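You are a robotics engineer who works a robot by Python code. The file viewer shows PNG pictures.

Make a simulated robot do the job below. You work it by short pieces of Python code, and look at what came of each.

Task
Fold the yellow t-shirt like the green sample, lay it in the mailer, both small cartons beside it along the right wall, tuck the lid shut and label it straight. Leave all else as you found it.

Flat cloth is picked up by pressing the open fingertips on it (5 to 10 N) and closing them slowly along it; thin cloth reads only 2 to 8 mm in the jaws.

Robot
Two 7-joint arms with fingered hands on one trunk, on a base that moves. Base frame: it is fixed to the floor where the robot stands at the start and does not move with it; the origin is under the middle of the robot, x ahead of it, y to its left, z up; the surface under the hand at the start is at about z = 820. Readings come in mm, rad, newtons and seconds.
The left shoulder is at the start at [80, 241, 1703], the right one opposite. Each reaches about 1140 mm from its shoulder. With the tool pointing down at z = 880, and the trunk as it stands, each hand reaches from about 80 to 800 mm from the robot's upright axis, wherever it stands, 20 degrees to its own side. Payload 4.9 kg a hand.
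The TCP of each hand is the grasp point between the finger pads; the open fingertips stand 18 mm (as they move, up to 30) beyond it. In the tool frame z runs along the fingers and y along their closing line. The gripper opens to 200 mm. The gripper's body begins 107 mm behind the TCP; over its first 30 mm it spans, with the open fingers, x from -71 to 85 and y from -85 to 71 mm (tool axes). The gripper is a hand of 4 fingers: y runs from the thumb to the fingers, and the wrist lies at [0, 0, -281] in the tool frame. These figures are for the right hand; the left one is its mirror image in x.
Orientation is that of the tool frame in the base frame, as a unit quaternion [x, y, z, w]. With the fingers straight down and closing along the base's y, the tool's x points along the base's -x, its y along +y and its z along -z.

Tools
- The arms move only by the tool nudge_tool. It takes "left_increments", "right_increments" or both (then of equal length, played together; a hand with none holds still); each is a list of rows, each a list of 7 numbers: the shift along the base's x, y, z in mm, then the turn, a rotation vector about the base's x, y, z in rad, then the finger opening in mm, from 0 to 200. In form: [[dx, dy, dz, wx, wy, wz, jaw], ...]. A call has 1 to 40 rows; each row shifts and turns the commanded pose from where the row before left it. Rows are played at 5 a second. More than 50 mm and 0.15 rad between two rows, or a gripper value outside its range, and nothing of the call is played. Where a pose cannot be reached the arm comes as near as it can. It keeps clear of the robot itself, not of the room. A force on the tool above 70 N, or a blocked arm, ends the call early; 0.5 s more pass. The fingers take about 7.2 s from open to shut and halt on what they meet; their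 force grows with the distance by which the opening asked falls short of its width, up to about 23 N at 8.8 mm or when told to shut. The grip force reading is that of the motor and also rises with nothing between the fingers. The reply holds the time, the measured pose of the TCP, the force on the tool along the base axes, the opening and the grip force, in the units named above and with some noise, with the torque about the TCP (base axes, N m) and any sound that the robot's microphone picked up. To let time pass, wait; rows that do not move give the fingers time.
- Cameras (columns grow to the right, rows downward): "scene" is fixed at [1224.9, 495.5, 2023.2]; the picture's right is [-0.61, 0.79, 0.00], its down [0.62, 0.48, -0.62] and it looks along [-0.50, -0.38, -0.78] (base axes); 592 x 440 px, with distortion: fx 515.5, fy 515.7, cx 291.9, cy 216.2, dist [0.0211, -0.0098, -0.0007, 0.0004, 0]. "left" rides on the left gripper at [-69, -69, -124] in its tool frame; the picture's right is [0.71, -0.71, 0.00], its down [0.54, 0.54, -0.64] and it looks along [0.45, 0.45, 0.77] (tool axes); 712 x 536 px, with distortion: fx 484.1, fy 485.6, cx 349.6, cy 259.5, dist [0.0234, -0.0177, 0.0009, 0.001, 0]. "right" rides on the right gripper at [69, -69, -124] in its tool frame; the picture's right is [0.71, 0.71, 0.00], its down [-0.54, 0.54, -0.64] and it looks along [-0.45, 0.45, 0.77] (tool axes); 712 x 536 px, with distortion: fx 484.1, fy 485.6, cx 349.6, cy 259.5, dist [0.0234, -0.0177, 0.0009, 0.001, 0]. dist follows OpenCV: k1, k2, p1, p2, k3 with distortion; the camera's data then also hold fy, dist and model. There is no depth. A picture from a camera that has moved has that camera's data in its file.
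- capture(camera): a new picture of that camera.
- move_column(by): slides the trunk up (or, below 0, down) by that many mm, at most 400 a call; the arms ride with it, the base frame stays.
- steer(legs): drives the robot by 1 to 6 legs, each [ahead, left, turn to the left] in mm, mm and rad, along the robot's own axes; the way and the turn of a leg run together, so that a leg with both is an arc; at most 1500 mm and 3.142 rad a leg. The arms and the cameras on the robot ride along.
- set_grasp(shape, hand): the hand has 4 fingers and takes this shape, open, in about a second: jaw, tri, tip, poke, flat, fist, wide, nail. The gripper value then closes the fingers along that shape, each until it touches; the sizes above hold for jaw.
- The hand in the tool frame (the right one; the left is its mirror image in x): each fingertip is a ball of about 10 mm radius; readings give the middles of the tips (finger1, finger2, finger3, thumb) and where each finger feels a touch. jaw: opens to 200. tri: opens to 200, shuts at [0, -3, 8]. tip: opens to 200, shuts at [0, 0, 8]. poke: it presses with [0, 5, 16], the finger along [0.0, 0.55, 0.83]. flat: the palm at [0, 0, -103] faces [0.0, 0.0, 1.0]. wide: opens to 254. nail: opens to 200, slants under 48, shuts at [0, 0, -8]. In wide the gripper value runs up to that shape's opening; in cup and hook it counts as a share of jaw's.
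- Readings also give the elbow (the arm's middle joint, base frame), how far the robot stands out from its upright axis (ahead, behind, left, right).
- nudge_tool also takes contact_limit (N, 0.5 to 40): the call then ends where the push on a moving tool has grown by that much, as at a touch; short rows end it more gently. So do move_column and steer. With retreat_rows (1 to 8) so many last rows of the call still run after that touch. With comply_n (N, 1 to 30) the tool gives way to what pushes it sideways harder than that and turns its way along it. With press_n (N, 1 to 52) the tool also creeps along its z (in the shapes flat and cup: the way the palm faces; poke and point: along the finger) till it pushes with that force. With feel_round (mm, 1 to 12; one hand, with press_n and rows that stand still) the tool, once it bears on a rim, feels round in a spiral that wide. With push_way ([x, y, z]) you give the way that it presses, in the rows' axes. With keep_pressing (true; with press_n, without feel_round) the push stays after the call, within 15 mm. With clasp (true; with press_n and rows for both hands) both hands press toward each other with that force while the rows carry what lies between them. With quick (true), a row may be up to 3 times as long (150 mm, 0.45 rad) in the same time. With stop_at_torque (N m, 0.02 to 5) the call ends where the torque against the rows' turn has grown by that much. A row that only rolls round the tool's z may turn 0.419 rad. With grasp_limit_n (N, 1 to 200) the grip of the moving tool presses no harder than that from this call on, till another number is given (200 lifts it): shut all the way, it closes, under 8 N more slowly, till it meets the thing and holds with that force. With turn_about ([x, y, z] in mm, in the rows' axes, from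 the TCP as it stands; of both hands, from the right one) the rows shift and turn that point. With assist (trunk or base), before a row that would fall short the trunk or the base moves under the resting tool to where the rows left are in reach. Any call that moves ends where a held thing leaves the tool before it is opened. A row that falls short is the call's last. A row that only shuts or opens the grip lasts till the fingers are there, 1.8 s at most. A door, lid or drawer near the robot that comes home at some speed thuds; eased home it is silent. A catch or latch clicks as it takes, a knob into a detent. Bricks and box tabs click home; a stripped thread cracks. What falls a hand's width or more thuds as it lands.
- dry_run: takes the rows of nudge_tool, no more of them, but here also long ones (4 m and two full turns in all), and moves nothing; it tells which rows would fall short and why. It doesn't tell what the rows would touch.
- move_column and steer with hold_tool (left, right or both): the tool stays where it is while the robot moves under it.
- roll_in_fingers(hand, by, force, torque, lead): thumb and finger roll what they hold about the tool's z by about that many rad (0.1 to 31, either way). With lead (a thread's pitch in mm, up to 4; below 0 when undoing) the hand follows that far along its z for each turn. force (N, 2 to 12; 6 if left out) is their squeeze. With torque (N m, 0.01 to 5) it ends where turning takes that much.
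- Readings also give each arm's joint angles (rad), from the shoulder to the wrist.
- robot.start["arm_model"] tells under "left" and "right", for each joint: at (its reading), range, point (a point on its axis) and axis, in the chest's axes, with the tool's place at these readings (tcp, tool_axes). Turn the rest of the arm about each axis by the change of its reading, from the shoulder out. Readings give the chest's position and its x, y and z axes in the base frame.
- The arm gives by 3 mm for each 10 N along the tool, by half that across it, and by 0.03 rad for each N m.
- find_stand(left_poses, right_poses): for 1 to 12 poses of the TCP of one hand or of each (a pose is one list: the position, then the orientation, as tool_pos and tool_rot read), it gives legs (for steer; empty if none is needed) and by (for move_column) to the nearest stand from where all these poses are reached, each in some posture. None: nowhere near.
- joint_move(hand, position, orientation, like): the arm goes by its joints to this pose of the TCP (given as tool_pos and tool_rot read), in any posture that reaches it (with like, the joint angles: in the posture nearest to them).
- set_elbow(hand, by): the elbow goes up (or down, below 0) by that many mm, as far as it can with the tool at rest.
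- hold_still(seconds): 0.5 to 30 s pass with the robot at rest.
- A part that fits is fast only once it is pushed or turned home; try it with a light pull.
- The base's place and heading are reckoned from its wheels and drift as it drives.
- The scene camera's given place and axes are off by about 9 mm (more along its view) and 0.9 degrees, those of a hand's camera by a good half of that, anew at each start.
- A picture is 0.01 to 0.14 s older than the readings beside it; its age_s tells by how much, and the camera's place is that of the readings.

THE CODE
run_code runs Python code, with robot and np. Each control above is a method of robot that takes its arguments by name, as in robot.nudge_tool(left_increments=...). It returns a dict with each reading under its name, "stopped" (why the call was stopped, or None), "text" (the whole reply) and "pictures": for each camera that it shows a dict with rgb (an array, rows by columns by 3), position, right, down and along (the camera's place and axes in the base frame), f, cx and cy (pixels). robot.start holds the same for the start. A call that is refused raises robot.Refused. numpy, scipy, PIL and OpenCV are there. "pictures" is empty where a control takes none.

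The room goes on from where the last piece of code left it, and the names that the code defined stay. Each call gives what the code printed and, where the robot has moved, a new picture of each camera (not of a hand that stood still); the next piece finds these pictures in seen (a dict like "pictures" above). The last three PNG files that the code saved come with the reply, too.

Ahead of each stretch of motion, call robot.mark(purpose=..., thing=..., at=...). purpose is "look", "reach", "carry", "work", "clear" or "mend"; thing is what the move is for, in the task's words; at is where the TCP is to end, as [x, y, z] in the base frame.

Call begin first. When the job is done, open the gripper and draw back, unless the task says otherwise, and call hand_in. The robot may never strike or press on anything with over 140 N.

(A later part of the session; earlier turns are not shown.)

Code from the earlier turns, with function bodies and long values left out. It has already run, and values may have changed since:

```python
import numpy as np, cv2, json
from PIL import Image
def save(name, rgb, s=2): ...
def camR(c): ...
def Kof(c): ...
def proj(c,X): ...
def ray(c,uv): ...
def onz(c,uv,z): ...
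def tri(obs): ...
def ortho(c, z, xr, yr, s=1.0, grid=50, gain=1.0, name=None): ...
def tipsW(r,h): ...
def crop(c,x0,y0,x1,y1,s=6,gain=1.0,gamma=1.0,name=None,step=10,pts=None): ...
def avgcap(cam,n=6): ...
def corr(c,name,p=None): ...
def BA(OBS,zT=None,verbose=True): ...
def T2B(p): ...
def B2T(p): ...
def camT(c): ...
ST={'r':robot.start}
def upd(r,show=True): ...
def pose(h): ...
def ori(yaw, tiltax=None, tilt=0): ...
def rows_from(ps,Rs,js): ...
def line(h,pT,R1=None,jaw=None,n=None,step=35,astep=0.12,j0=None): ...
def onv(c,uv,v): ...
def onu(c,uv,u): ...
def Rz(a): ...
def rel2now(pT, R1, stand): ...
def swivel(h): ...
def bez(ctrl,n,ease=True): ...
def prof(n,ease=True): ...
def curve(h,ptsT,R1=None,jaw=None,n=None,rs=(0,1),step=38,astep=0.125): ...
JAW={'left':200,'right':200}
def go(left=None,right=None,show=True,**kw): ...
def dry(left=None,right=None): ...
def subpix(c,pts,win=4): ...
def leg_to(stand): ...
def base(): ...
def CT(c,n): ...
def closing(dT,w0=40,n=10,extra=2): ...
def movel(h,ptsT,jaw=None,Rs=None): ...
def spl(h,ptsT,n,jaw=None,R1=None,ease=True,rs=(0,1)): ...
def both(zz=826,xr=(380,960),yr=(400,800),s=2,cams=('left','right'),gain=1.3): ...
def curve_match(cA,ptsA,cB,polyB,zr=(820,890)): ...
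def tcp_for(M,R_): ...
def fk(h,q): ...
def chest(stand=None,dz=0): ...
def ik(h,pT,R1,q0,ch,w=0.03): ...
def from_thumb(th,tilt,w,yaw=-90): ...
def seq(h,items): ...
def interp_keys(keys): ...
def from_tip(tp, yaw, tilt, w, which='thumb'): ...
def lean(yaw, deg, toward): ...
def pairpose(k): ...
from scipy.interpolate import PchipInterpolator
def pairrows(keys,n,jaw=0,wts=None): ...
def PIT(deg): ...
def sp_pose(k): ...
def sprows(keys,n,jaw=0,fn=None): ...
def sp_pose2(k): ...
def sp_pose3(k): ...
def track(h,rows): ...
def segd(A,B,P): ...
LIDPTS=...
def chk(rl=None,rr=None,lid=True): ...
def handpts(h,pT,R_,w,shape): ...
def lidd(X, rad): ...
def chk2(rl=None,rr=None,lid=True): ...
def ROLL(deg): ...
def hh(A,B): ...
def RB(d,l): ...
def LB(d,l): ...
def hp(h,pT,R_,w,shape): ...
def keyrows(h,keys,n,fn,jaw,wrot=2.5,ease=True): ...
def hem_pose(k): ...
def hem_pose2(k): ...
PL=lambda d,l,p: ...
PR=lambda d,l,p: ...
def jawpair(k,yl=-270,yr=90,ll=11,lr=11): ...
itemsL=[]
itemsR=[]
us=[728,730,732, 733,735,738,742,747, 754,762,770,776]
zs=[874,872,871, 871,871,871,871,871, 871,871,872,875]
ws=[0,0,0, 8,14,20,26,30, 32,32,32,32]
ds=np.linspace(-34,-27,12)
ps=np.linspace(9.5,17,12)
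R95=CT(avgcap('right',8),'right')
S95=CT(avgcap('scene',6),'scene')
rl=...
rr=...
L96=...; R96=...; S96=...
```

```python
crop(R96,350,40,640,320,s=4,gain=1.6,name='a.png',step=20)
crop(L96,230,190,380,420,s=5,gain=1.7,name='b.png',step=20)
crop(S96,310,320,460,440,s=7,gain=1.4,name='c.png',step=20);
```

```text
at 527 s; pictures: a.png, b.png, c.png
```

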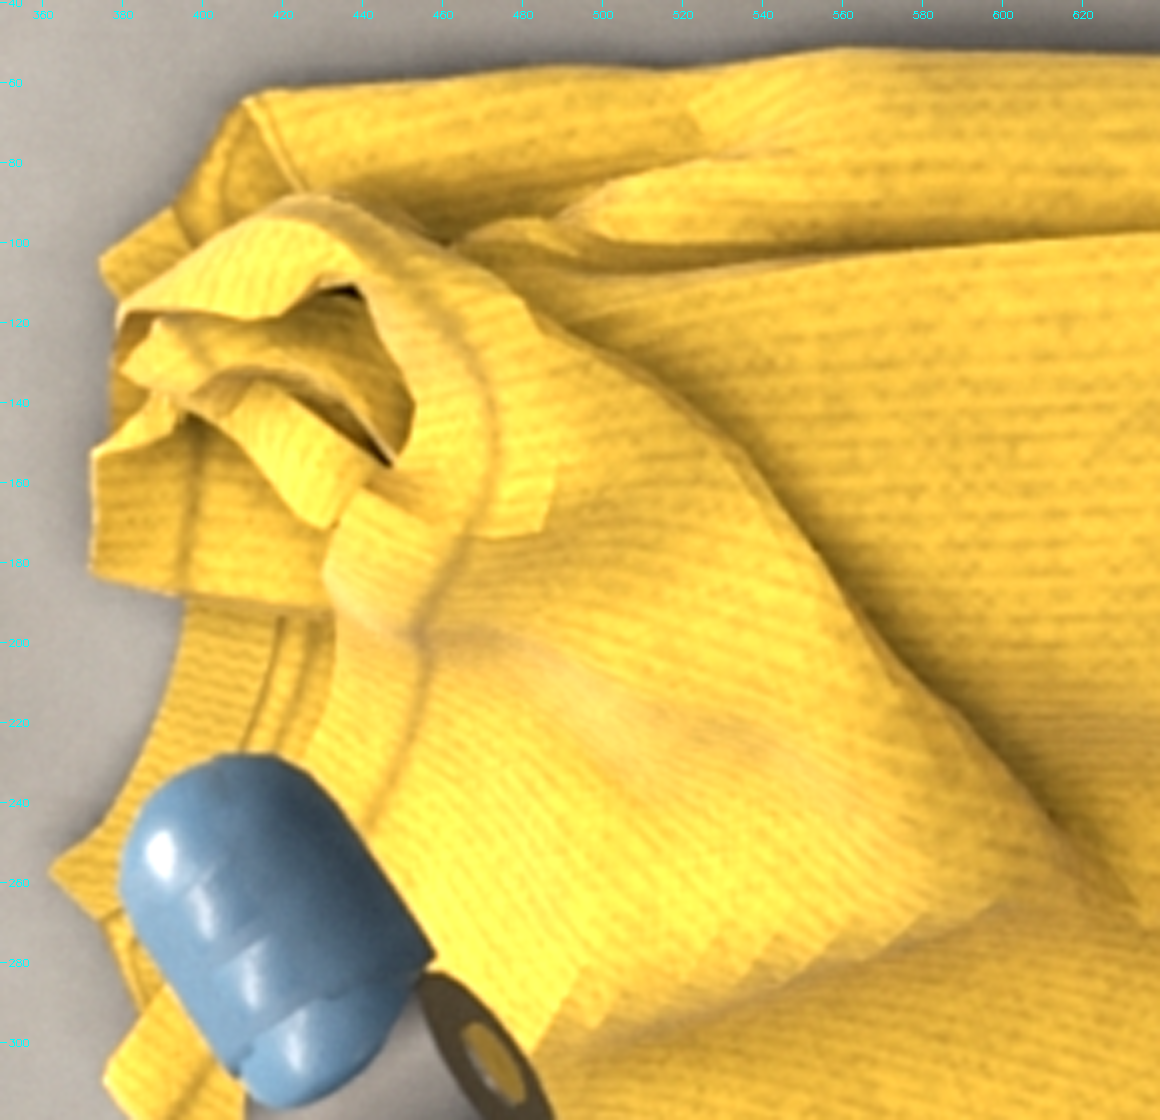

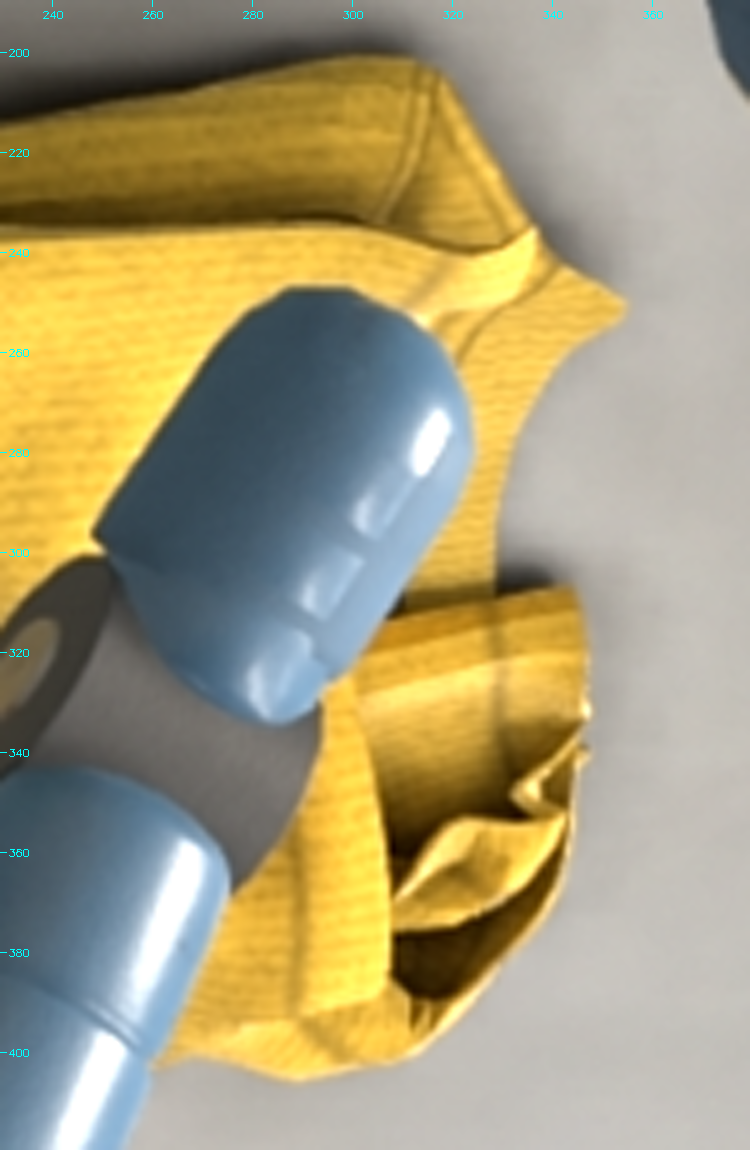

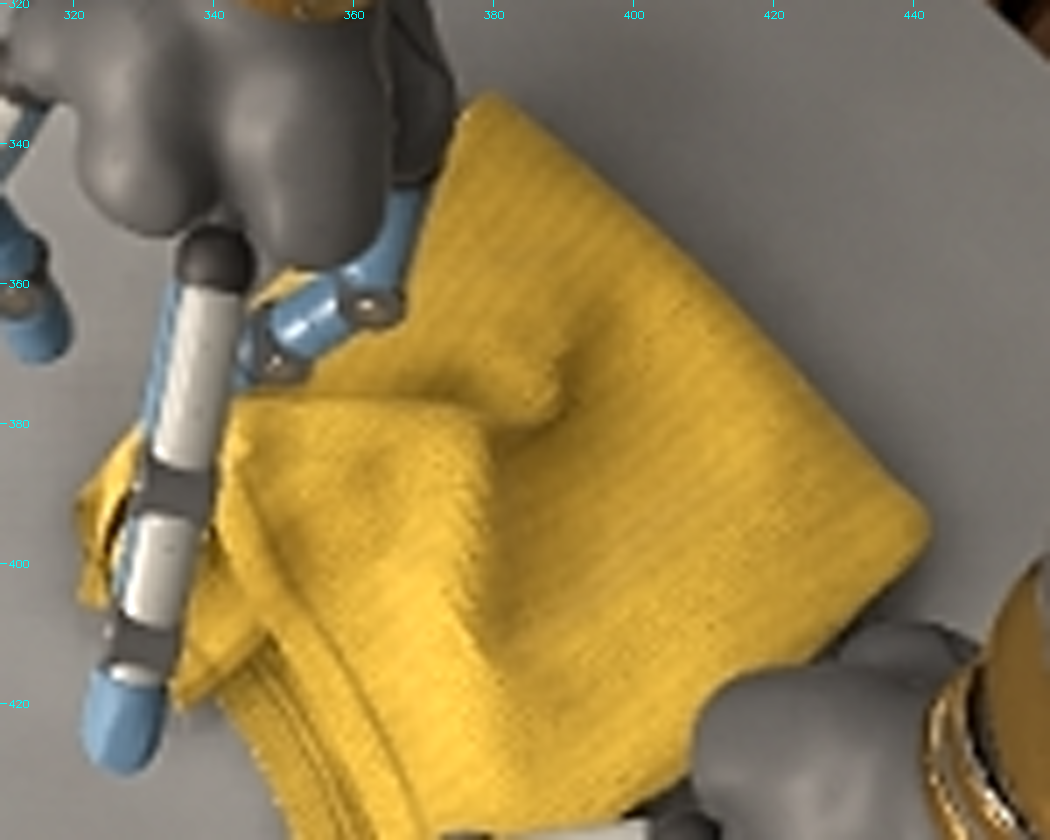

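```python
def Lp(x,y): return (230+x/5,190+y/5)
def Rp(x,y): return (350+x/4,40+y/4)
def Sp(x,y): return (310+x/7,320+y/7)
print('left collar tip',tri([(L96,Lp(625,305)),(R96,Rp(50,872))]))
print('left hem corner',tri([(L96,Lp(537,230)),(R96,Rp(105,1078))]))
print('wing inner corner',tri([(L96,Lp(572,588)),(R96,Rp(92,575)),(S96,Sp(182,710))]))
print('wing corner 2',tri([(L96,Lp(588,712)),(R96,Rp(92,457))]))
print('outer ply hem kink',tri([(L96,Lp(388,1000)),(R96,Rp(355,490))]))
print('bulge apex',tri([(L96,(188,390)),(R96,Rp(1060,880)),(S96,Sp(480,425))]))
print('bulge apex RS',tri([(R96,Rp(1060,880)),(S96,Sp(480,425))]))
print('fold right corner',tri([(L96,(100,446)),(S96,Sp(490,95))]))
print('left shoulder',onz(L96,[Lp(435,62)],826),'right shoulder',onz(R96,[Rp(250,95)],826),'right collar tip',onz(R96,[Rp(100,262)],826))
print('fold left corner',onz(S96,[Sp(930,525)],835))
```

```text
left collar tip (array([775. , 596.6, 828.3]), [0.1, 0.1])
left hem corner (array([759. , 627.9, 845.5]), [0.2, 0.2])
wing inner corner (array([768.9, 534.4, 825. ]), [1.2, 1.2, 0.8])
wing corner 2 (array([769.1, 509.2, 830.9]), [0.0, 0.0])
outer ply hem kink (array([728.3, 487.2, 863.2]), [0.9, 0.9])
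bulge apex (array([640.2, 527.3, 865.9]), [5.8, 5.8, 5.9])
bulge apex RS (array([634.5, 531.1, 855.6]), [2.2, 2.2])
fold right corner (array([553.5, 444.2, 851.3]), [3.9, 3.9])
left shoulder [[750.  641.6 826. ]] right shoulder [[751.5 456.6 826. ]] right collar tip [[770.3 481.6 826. ]]
fold left corner [[533.1 642.7 835. ]]
at 527 s; pictures: none, as the robot has not moved
```

```python
JL=lambda l,p: PIT(p)*lean(-225,l,(0,1))
JR=lambda l,p: PIT(p)*lean(45,l,(0,-1))
for stand in (None,(40,330,np.radians(-8.4))):
  for dz in (0,-50,-90):
    for pit in (2,0,-3):
        s=''
        for h,p,R_ in (('left',(745,632,841),JL(5,pit)),('right',(752,466,841),JR(5,pit))):
            q=np.array(ST['r'][h+'_joint angles'])
            for it in range(3): q,e,E,W=ik(h,np.array(p,float),R_,q,chest(stand,dz))
            dl=min(segd(E,W,P) for P in LIDPTS)
            s+=f' | {h} e{e} E{np.round(E)} q4 {q[3]:.2f} lid {dl:.0f}'
        print(stand is not None,dz,pit,s)
A=hp('left',(732,620,841),JL(5,0),0,'jaw');B=hp('right',(739,478,841),JR(5,0),0,'jaw'); print(hh(A,B))
```

```text
False 0 2  | left e0.0 E[ 438.  838. 1346.] q4 1.36 lid 373 | right e0.0 E[ 427.  239. 1299.] q4 0.32 lid 103
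False 0 0  | left e0.0 E[ 443.  832. 1344.] q4 1.32 lid 374 | right e4.6 E[ 419.  262. 1306.] q4 0.19 lid 108
False 0 -3  | left e0.0 E[ 450.  822. 1341.] q4 1.27 lid 377 | right e13.6 E[ 422.  260. 1307.] q4 0.19 lid 103
False -50 2  | left e0.0 E[ 437.  855. 1330.] q4 1.46 lid 373 | right e0.0 E[ 456.  176. 1261.] q4 0.65 lid 78
False -50 0  | left e0.0 E[ 442.  849. 1328.] q4 1.43 lid 374 | right e0.0 E[ 453.  192. 1264.] q4 0.57 lid 79
False -50 -3  | left e0.0 E[ 449.  840. 1324.] q4 1.37 lid 377 | right e0.0 E[ 443.  232. 1272.] q4 0.36 lid 89
False -90 2  | left e0.0 E[ 436.  866. 1317.] q4 1.53 lid 373 | right e0.0 E[ 469.  152. 1236.] q4 0.79 lid 67
False -90 0  | left e0.0 E[ 440.  860. 1314.] q4 1.50 lid 374 | right e0.0 E[ 467.  164. 1237.] q4 0.72 lid 67
False -90 -3  | left e0.0 E[ 447.  852. 1311.] q4 1.45 lid 377 | right e0.0 E[ 463.  186. 1241.] q4 0.60 lid 69
True 0 2  | left e0.0 E[ 455.  859. 1349.] q4 1.44 lid 373 | right e0.0 E[ 466.  180. 1285.] q4 0.67 lid 78
True 0 0  | left e0.0 E[ 460.  854. 1348.] q4 1.41 lid 374 | right e0.0 E[ 463.  195. 1287.] q4 0.59 lid 80
True 0 -3  | left e0.0 E[ 466.  845. 1345.] q4 1.35 lid 377 | right e0.0 E[ 455.  230. 1294.] q4 0.40 lid 88
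True -50 2  | left e0.0 E[ 454.  875. 1333.] q4 1.54 lid 373 | right e0.0 E[ 482.  147. 1254.] q4 0.85 lid 63
True -50 0  | left e0.0 E[ 459.  870. 1332.] q4 1.51 lid 374 | right e0.0 E[ 481.  158. 1254.] q4 0.79 lid 62
True -50 -3  | left e0.0 E[ 466.  862. 1328.] q4 1.46 lid 377 | right e0.0 E[ 478.  176. 1257.] q4 0.68 lid 63
True -90 2  | left e0.0 E[ 453.  886. 1320.] q4 1.61 lid 373 | right e0.0 E[ 492.  129. 1230.] q4 0.95 lid 55
True -90 0  | left e0.0 E[ 457.  881. 1318.] q4 1.57 lid 374 | right e0.0 E[ 492.  138. 1231.] q4 0.90 lid 53
True -90 -3  | left e0.0 E[ 464.  873. 1315.] q4 1.53 lid 377 | right e0.0 E[ 490.  153. 1232.] q4 0.81 lid 51
30.55077527653603
at 527 s; pictures: none, as the robot has not moved
```

```python
robot.mark(purpose='reach',thing='yellow t-shirt (both corners of the open end)',at=list(map(float,T2B((748,549,845)))))
upd(robot.set_grasp(shape='jaw',hand='left'),False); upd(robot.set_grasp(shape='jaw',hand='right'),False); JAW['left']=JAW['right']=200
upd(robot.move_column(by=-50))
pl=B2T(pose('left')[0]); pr=B2T(pose('right')[0])
n=26; js=[float(max(62,200-5.6*(i+1))) for i in range(n)]
rl=keyrows('left',[(*pl,5,10),(742,690,902,5,7),(745,645,885,5,3),(745,632,868,5,0)],n,JL,js)
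rr=keyrows('right',[(*pr,5,14),(725,463,897,5,14),(714,466,884,5,14),(712,468,874,5,13)],n,JR,js)
print(chk2(rl,rr))
```

```text
t 529.8 stopped None
['stops so far: 2']
left T [739.5 721.7 910.7] F [-1.5  1.   0.1] w 199.4 gf 0.1 elb [ 361.6  923.9 1393. ]
right T [739.6 459.  906.6] F [ 0.6 -0.5 -0.5] w 199.9 gf 0.2 elb [ 479.7   76.5 1287. ]
left n 26 elbow v 856 920 end [ 444.  856. 1351.] lid 365 err 0.0 step 4 0.067
right n 26 elbow v 81 88 end [ 472.   88. 1267.] lid 99 err 0.0 step 2 0.07
hand-hand 62 at 25 hand-lid {'left': 288, 'right': 46} lowest {'left': 845, 'right': 845}
True
at 530 s; pictures: scene, right, left
```

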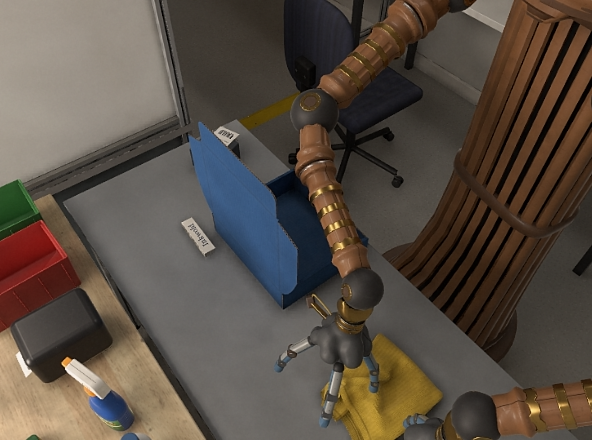

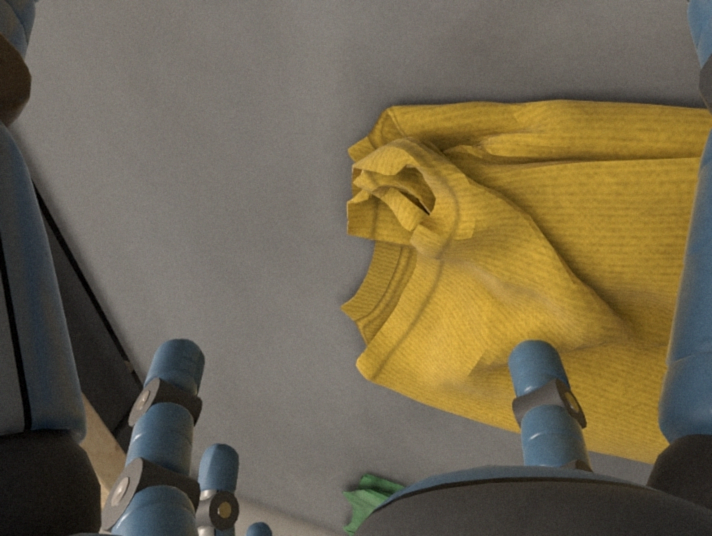

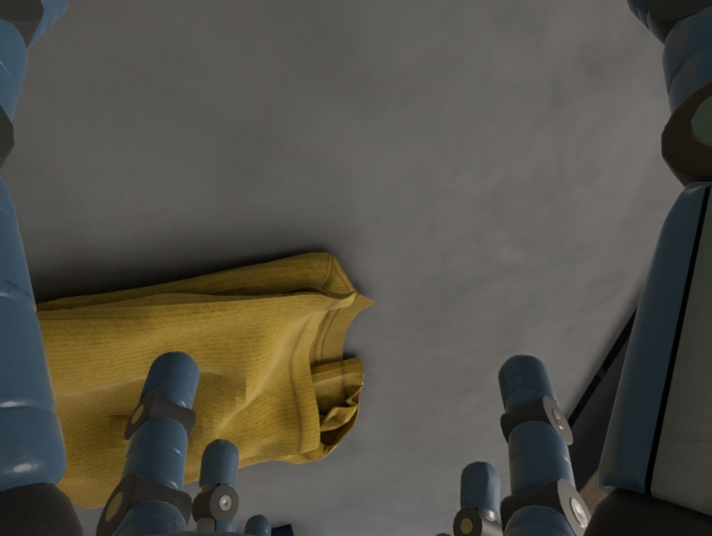

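```python
n=26; js=[float(max(62,200-5.6*(i+1))) for i in range(n)]
rr=keyrows('right',[(*pr,5,14),(726,468,899,5,14),(717,478,888,5,14),(716,480,873,5,13)],n,JR,js)
K=[(716,480,873,5,13),(735,473,864,5,9),(752,467,857,5,3),(752,466,853,5,1)]
ks=PchipInterpolator([0,2,4,5],np.array(K,float))(np.linspace(0,5,10))[1:]
ps=[T2B(k[:3]) for k in [K[0]]+list(ks)]; Rs=[JR(*k[3:]) for k in [K[0]]+list(ks)]
rr+=rows_from(ps,Rs,[62]*len(ps))
n2=len(rr); js2=[float(max(62,200-5.6*(i+1))) for i in range(n2)]
rl=keyrows('left',[(*pl,5,10),(742,690,902,5,7),(745,645,885,5,3),(745,632,857,5,0)],n2,JL,js2)
if chk2(rl,rr):
    go(rl,rr)
    for h in ('left','right'): print([B2T(t) for t in tipsW(ST['r'],h)])
    R97=CT(avgcap('right',6),'right'); L97=CT(avgcap('left',6),'left')
    crop(R97,200,60,560,400,s=3,gain=1.6,name='a.png',step=20); crop(L97,160,60,520,400,s=3,gain=1.7,name='b.png',step=20)
```

```text
left n 35 elbow v 853 921 end [ 444.  853. 1344.] lid 365 err 0.0 step 4 0.066
right n 35 elbow v 82 174 end [ 461.  174. 1270.] lid 77 err 0.0 step 7 0.07
hand-hand 52 at 30 hand-lid {'left': 288, 'right': 46} lowest {'left': 834, 'right': 830}
t 537.9 stopped None
["left joints allow a turn about the tool's z of: [1.222, -4.712]", "right joints allow a turn about the tool's z of: [4.538, -1.396]", 'stops so far: 2']
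left T [745.  632.7 856.8] F [-1.3  1.4  0.4] w 61.9 gf 0.1 elb [ 439.1  852.4 1350. ]
right T [752.5 465.4 852.1] F [ 0.6 -0.6 -1.5] w 60.3 gf 0.0 elb [ 458.8  165.  1269. ]
[array([715.9, 661.2, 846. ]), array([716.2, 603.2, 850.9]), array([773.9, 603.9, 851.1]), array([773.2, 661.9, 846.6])]
[array([723.7, 438. , 841.3]), array([723.2, 495.6, 845.5]), array([780.9, 494.4, 846.3]), array([781.1, 437.8, 841. ])]
at 538 s; pictures: scene, right, left, a.png, b.png
```

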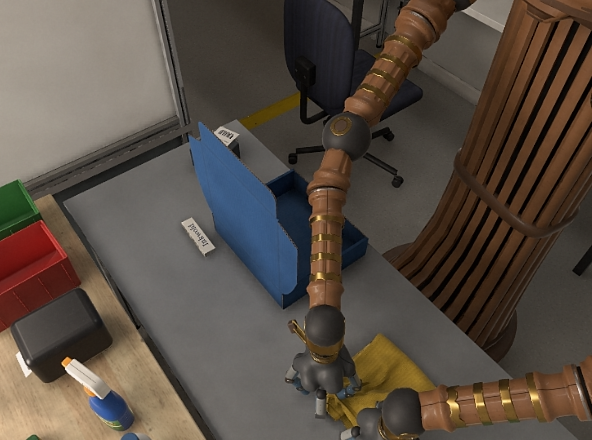

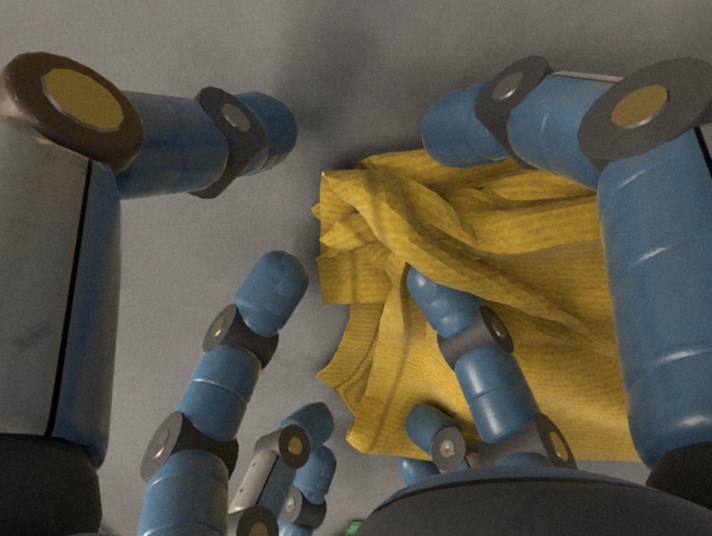

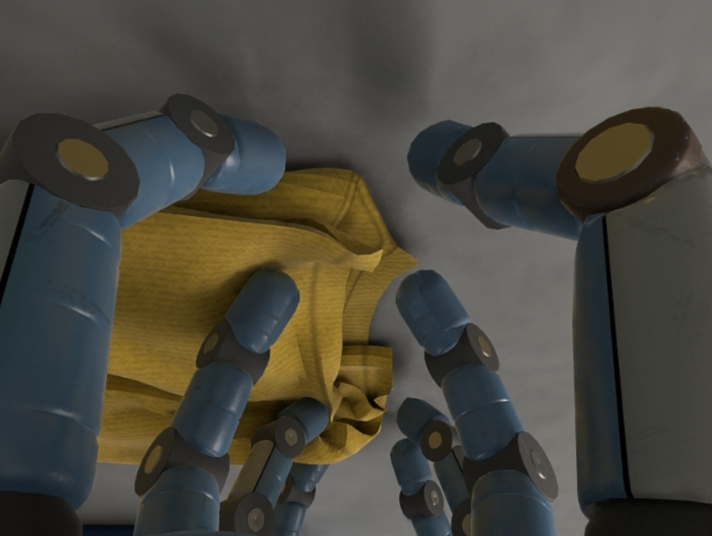

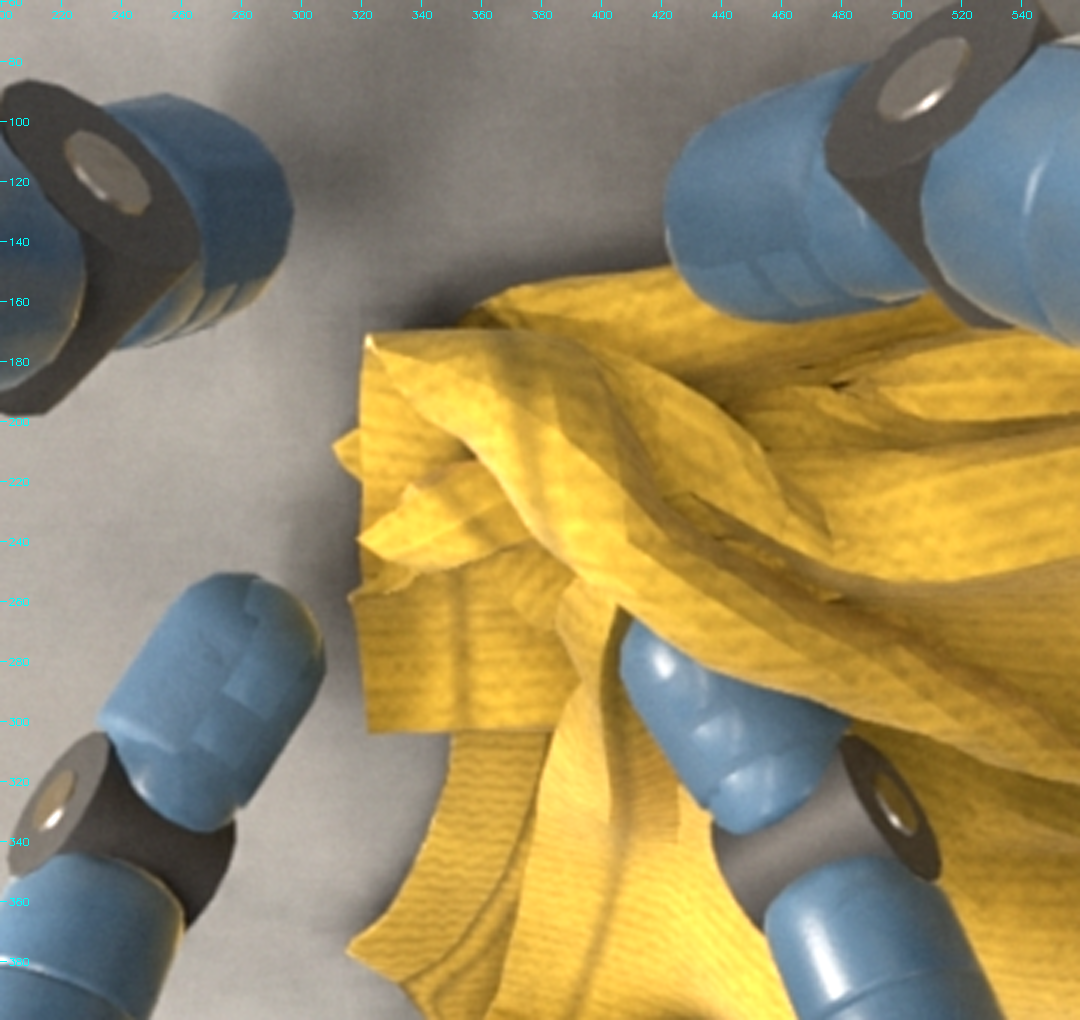

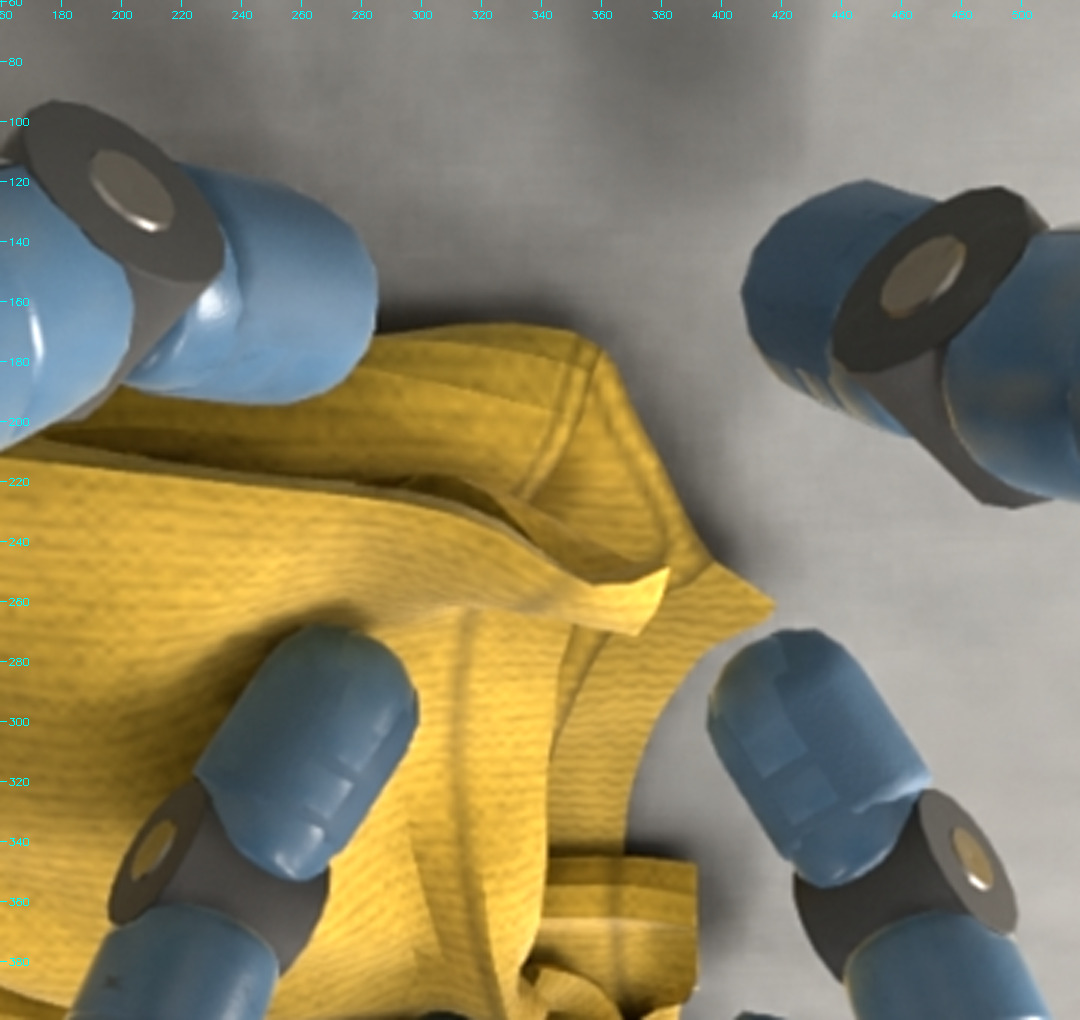

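```python
robot.mark(purpose='work',thing='yellow t-shirt (pinch both corners of the open end)',at=list(map(float,T2B((736,549,838)))))
rl=[[0,0,-7,0,0,0,62],[0,0,-5,0,0,0,62]]+[[0,0,0,0,0,0,62]]*7+closing((-13,-11,0),62,14,3)
rr=[[0,0,-4,0,0,0,62],[0,0,-4,0,0,0,62]]+[[0,0,0,0,0,0,62]]*7+closing((-14,11,0),62,14,3)
go(rl,rr,press_n=9)
for h in ('left','right'): print([B2T(t) for t in tipsW(ST['r'],h)])
R98=CT(avgcap('right',6),'right'); L98=CT(avgcap('left',6),'left')
crop(R98,200,60,560,400,s=3,gain=1.6,name='a.png',step=20); crop(L98,160,60,520,400,s=3,gain=1.7,name='b.png',step=20);
```

```text
t 540.8 stopped stopped in row 12 (left hand): the held thing left the tool; the commanded pose is now the measured one
["left joints allow a turn about the tool's z of: [1.222, -5.236]", "right joints allow a turn about the tool's z of: [4.538, -1.396]", 'stops so far: 2', 'stopped in row 12 (left hand): the held thing left the tool; the commanded pose is now the measured one']
left T [743.3 629.8 838.4] F [-1.  -1.2  0.5] w 41.1 gf 22.6 elb [ 439.3  847.3 1336. ]
right T [750.4 468.7 840. ] F [-1.8  2.1 -1.9] w 45.5 gf 19.6 elb [ 453.7  177.2 1263. ]
[array([736.9, 640.3, 838.3]), array([734.6, 618.1, 839.9]), array([753.5, 623.4, 840.4]), array([753.2, 639.1, 838.7])]
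[array([737.8, 457.2, 839. ]), array([736.8, 484.2, 840.2]), array([761.8, 479.8, 841.7]), array([766.3, 453. , 836.8])]
at 542 s; pictures: scene, right, left, a.png, b.png
```

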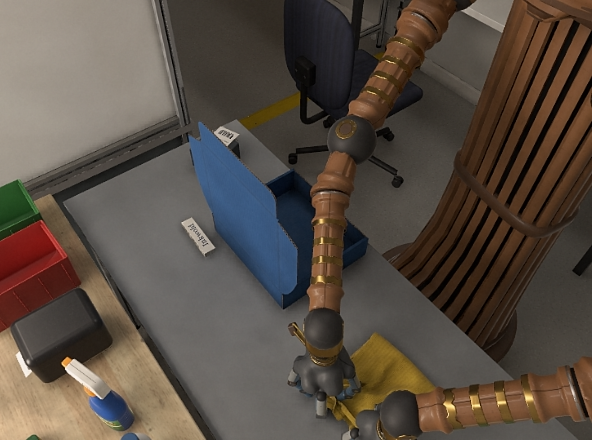

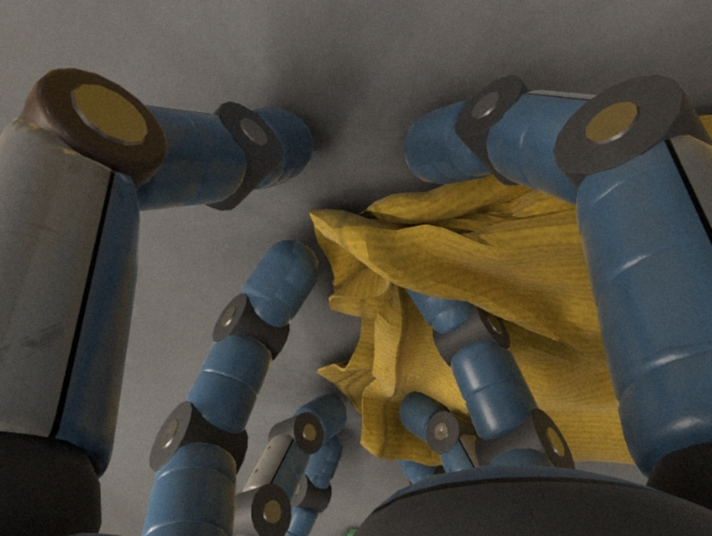

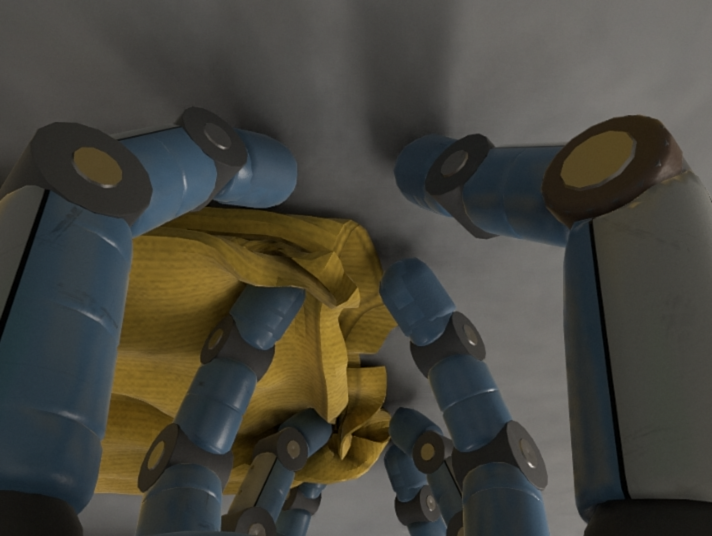

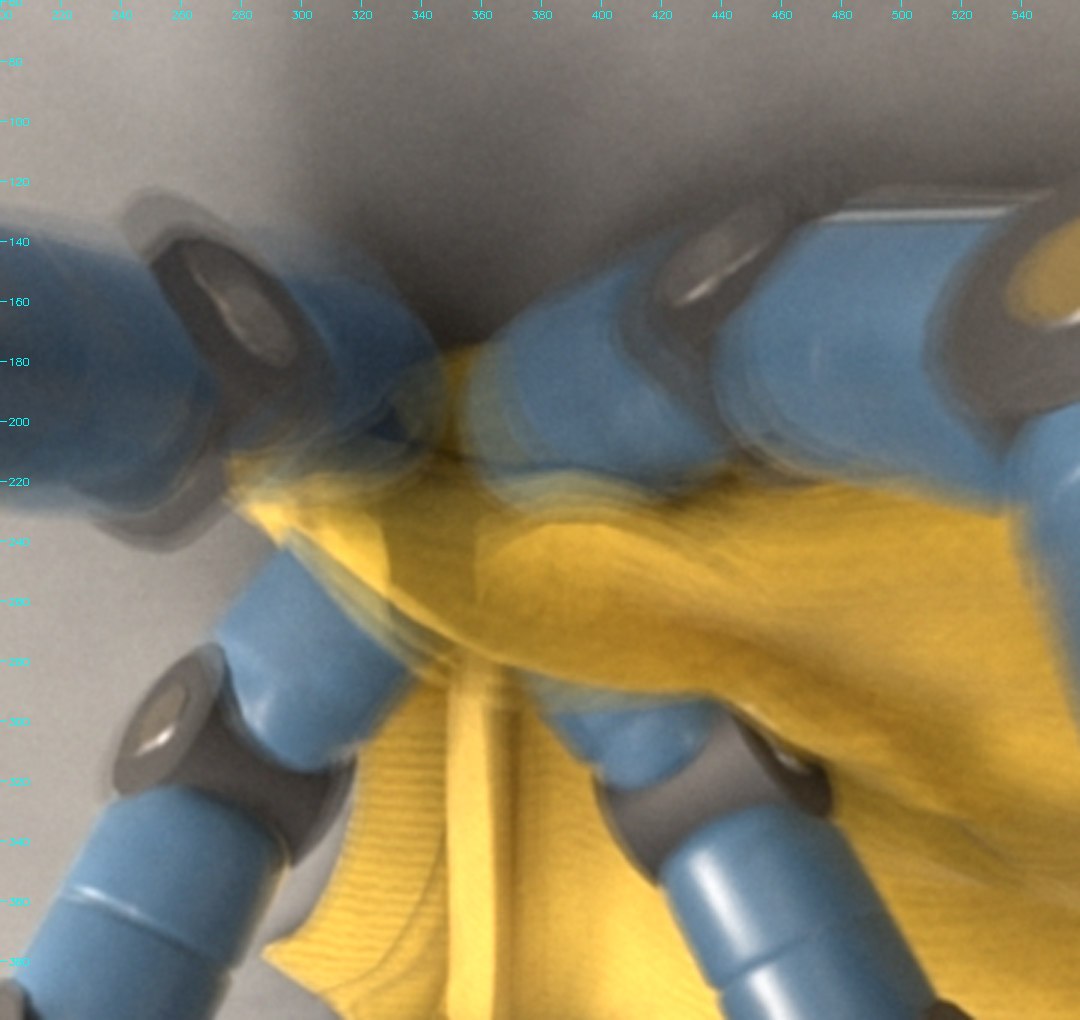

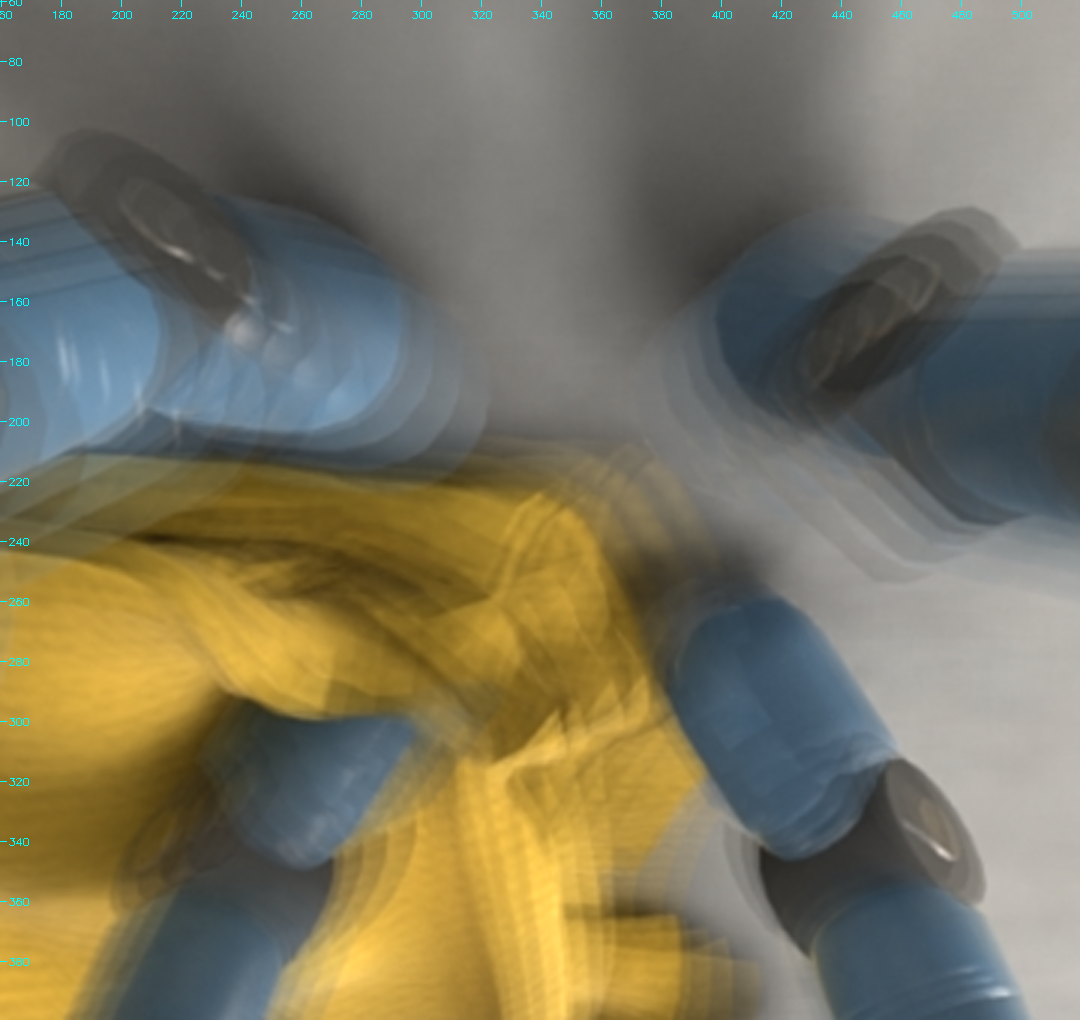

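```python
r=upd(robot.hold_still(seconds=0.5)); print(r['text'])
for h in ('left','right'): print([B2T(t) for t in tipsW(ST['r'],h)])
R98=CT(avgcap('right',6),'right'); L98=CT(avgcap('left',6),'left')
crop(R98,200,60,560,400,s=3,gain=1.6,name='a.png',step=20); crop(L98,160,60,520,400,s=3,gain=1.7,name='b.png',step=20);
```

```text
t 543.9 stopped None
['stops so far: 2']
left T [743.5 630.5 841.2] F [-2.   0.4  8.2] w 49.4 gf 0.0 elb [ 439.3  847.3 1337. ]
right T [750.2 468.6 842.3] F [-2.1  0.1  4. ] w 47.6 gf 0.0 elb [ 453.5  178.2 1264. ]
t: 543.9
left_tool_pos: [873.2, 433.4, 841.2]
left_tool_rot: [0.87, -0.491, 0.013, 0.041]
left_force: [-1.8, 0.9, 8.2]
left_mean force: [-1.23, 1.2, 7.8]
left_torque: [-0.15, -0.3, -0.1]
left_gripper_width: 49.4
left_finger_force: 0.0
left_shape: jaw
left_fingertips: [[-34.1, 0.5, 8.2], [-0.6, 36.4, 9.5], [34.2, 0.1, 7.6], [0.3, -33.8, 8.1]]
left_touch: [[-31.5, -5.7, 19.2], -, -, [-6.0, -36.1, 19.6]]
left_joint angles: [1.002, 1.353, -2.08, 1.447, 1.463, -0.991, -1.702]
left_elbow: [630.0, 717.0, 1337.0]
right_tool_pos: [840.8, 274.7, 842.3]
right_tool_rot: [-0.268, 0.962, 0.041, 0.026]
right_force: [-2.0, 0.6, 4.0]
right_mean force: [-2.06, 0.53, 4.12]
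right_torque: [0.08, 0.03, -0.06]
right_gripper_width: 47.6
right_finger_force: 0.0
right_shape: jaw
right_fingertips: [[34.3, -0.9, 8.1], [0.5, 35.4, 8.1], [-34.3, 0.7, 8.5], [0.1, -34.2, 8.3]]
right_joint angles: [-0.319, 1.126, -1.487, 0.623, 1.3, -1.182, -1.545]
right_elbow: [483.0, 64.0, 1264.0]
trunk travel left (down, up): [-471.0, 369.0]
robot x, y, heading: [94.4, 300.2, -0.388]
stands out: [780.0, 300.0, 670.0, 340.0]
chest position: [99.0, 303.5, 1453.7]
chest axes: [[0.927, -0.375, -0.0039], [0.375, 0.927, -0.0023], [0.0045, 0.0006, 1.0]]
stops so far: 2
[array([719.1, 653.4, 830.9]), array([717.4, 604.4, 833.8]), array([767.7, 605.7, 835.8]), array([767.6, 653.4, 831.2])]
[array([726.6, 444.6, 831.7]), array([724.8, 494. , 836.5]), array([774. , 494.1, 836.4]), array([774.4, 445.3, 831.8])]
at 544 s; pictures: scene, left, a.png, b.png
```

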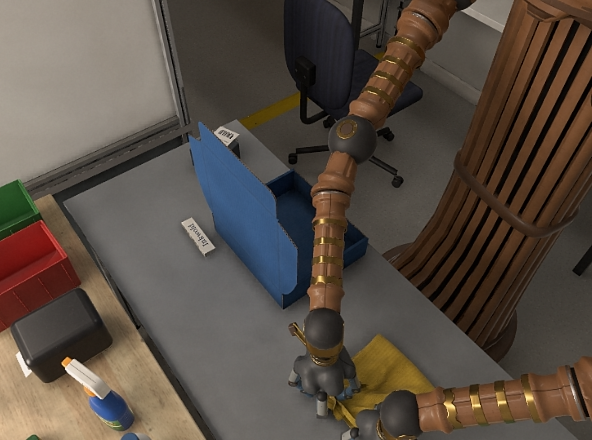

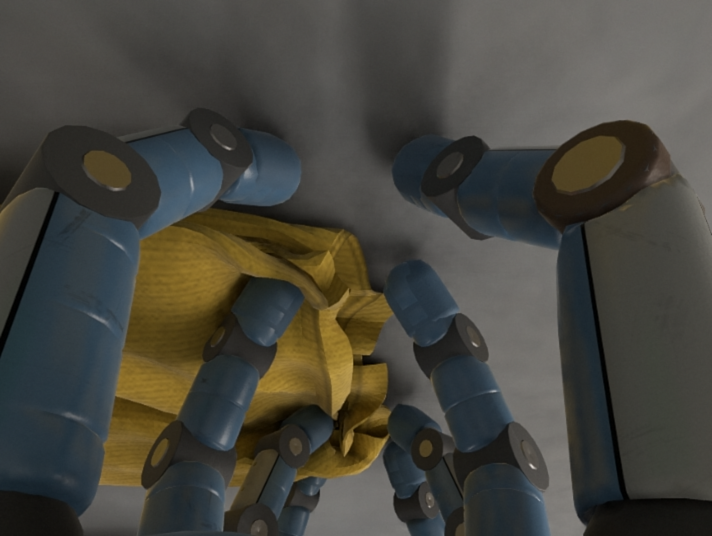

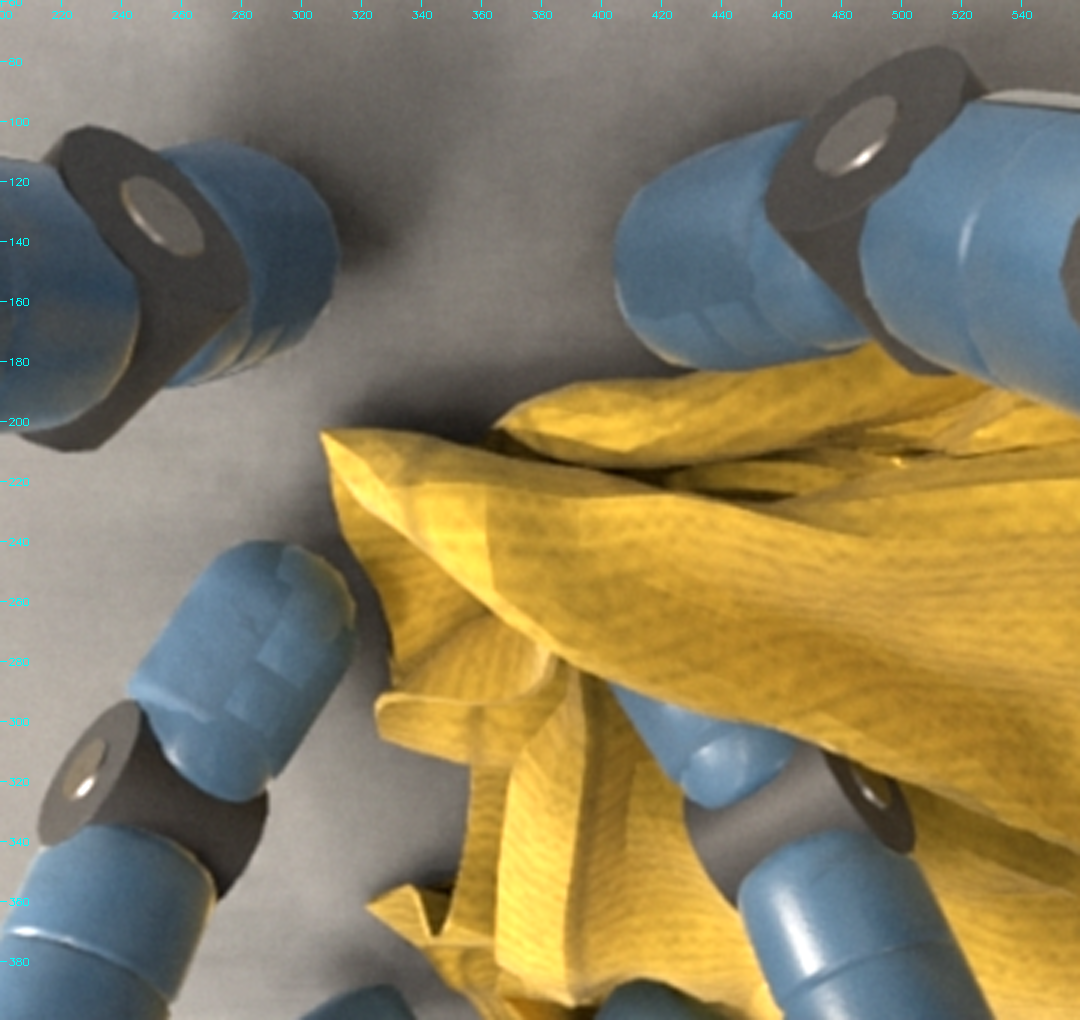

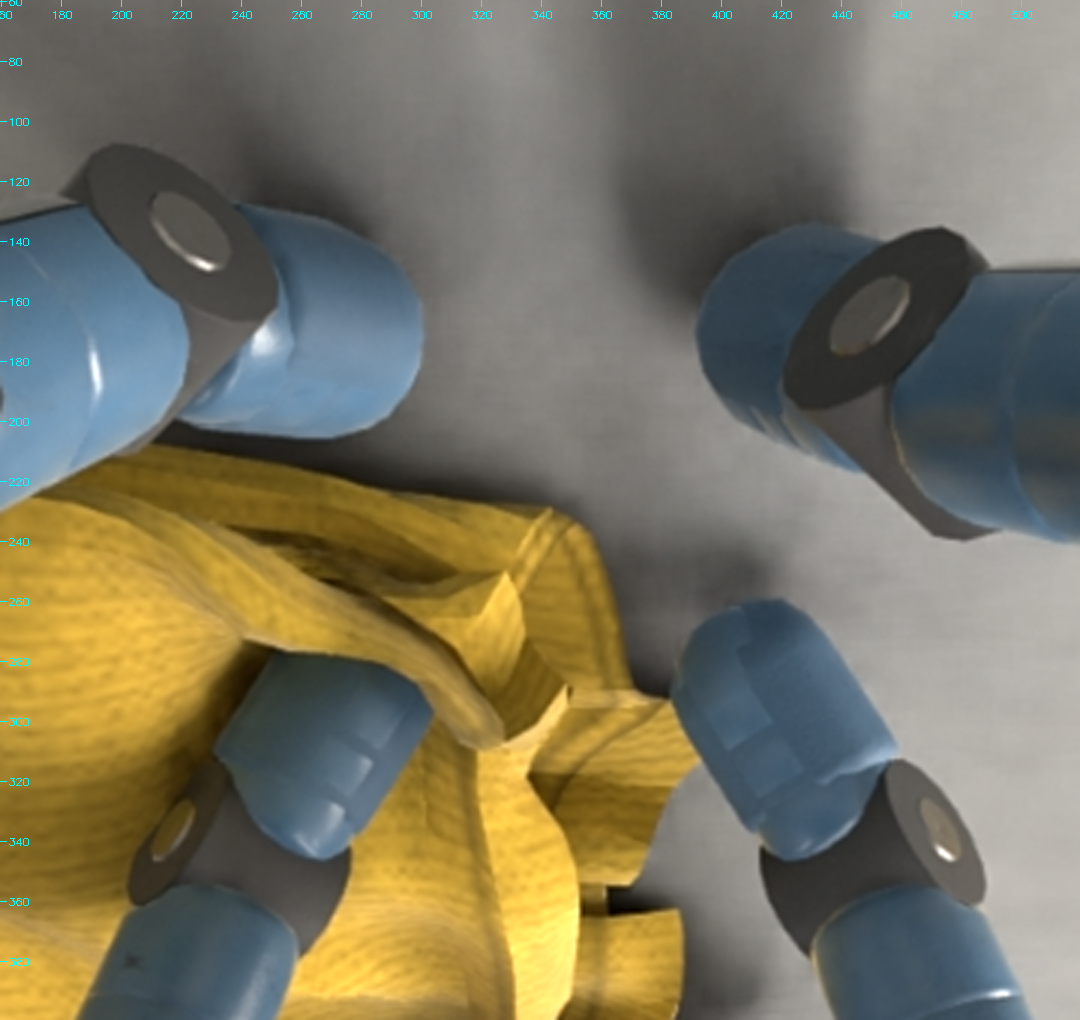

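```python
def shutrows(dT,n=4,extra=7):
    d=T2B(dT)/n
    return [[float(d[0]),float(d[1]),0,0,0,0,0]]*n+[[0,0,0,0,0,0,0]]*extra
rl=[[0,0,0,0,0,0,49]]*2+shutrows((-8,-10,0)); rr=[[0,0,0,0,0,0,48]]*2+shutrows((-9,9,0))
go(rl,rr,press_n=9)
for h in ('left','right'): print([B2T(t) for t in tipsW(ST['r'],h)])
R98=CT(avgcap('right',6),'right'); L98=CT(avgcap('left',6),'left')
crop(R98,200,60,560,400,s=3,gain=1.6,name='a.png',step=20); crop(L98,160,60,520,400,s=3,gain=1.7,name='b.png',step=20);
```

```text
t 547.4 stopped None
["left joints allow a turn about the tool's z of: [1.222, -5.236]", "right joints allow a turn about the tool's z of: [4.538, -1.396]", 'stops so far: 2']
left T [736.6 620.8 842. ] F [-1.1  1.1  7.7] w 0.0 gf 22.7 elb [ 438.1  848.1 1337. ]
right T [742.4 476.9 840.7] F [-1.7 -0.9  6.3] w 3.9 gf 22.9 elb [ 451.8  180.8 1262. ]
[array([729. , 627.4, 832.4]), array([721.8, 610.4, 834.5]), array([739.8, 611.9, 830.5]), array([742.5, 625.8, 831.5])]
[array([735. , 471.9, 830.5]), array([729.2, 493.3, 838. ]), array([749.4, 490.7, 834. ]), array([748.1, 471.2, 832.2])]
at 548 s; pictures: scene, right, left, a.png, b.png
```

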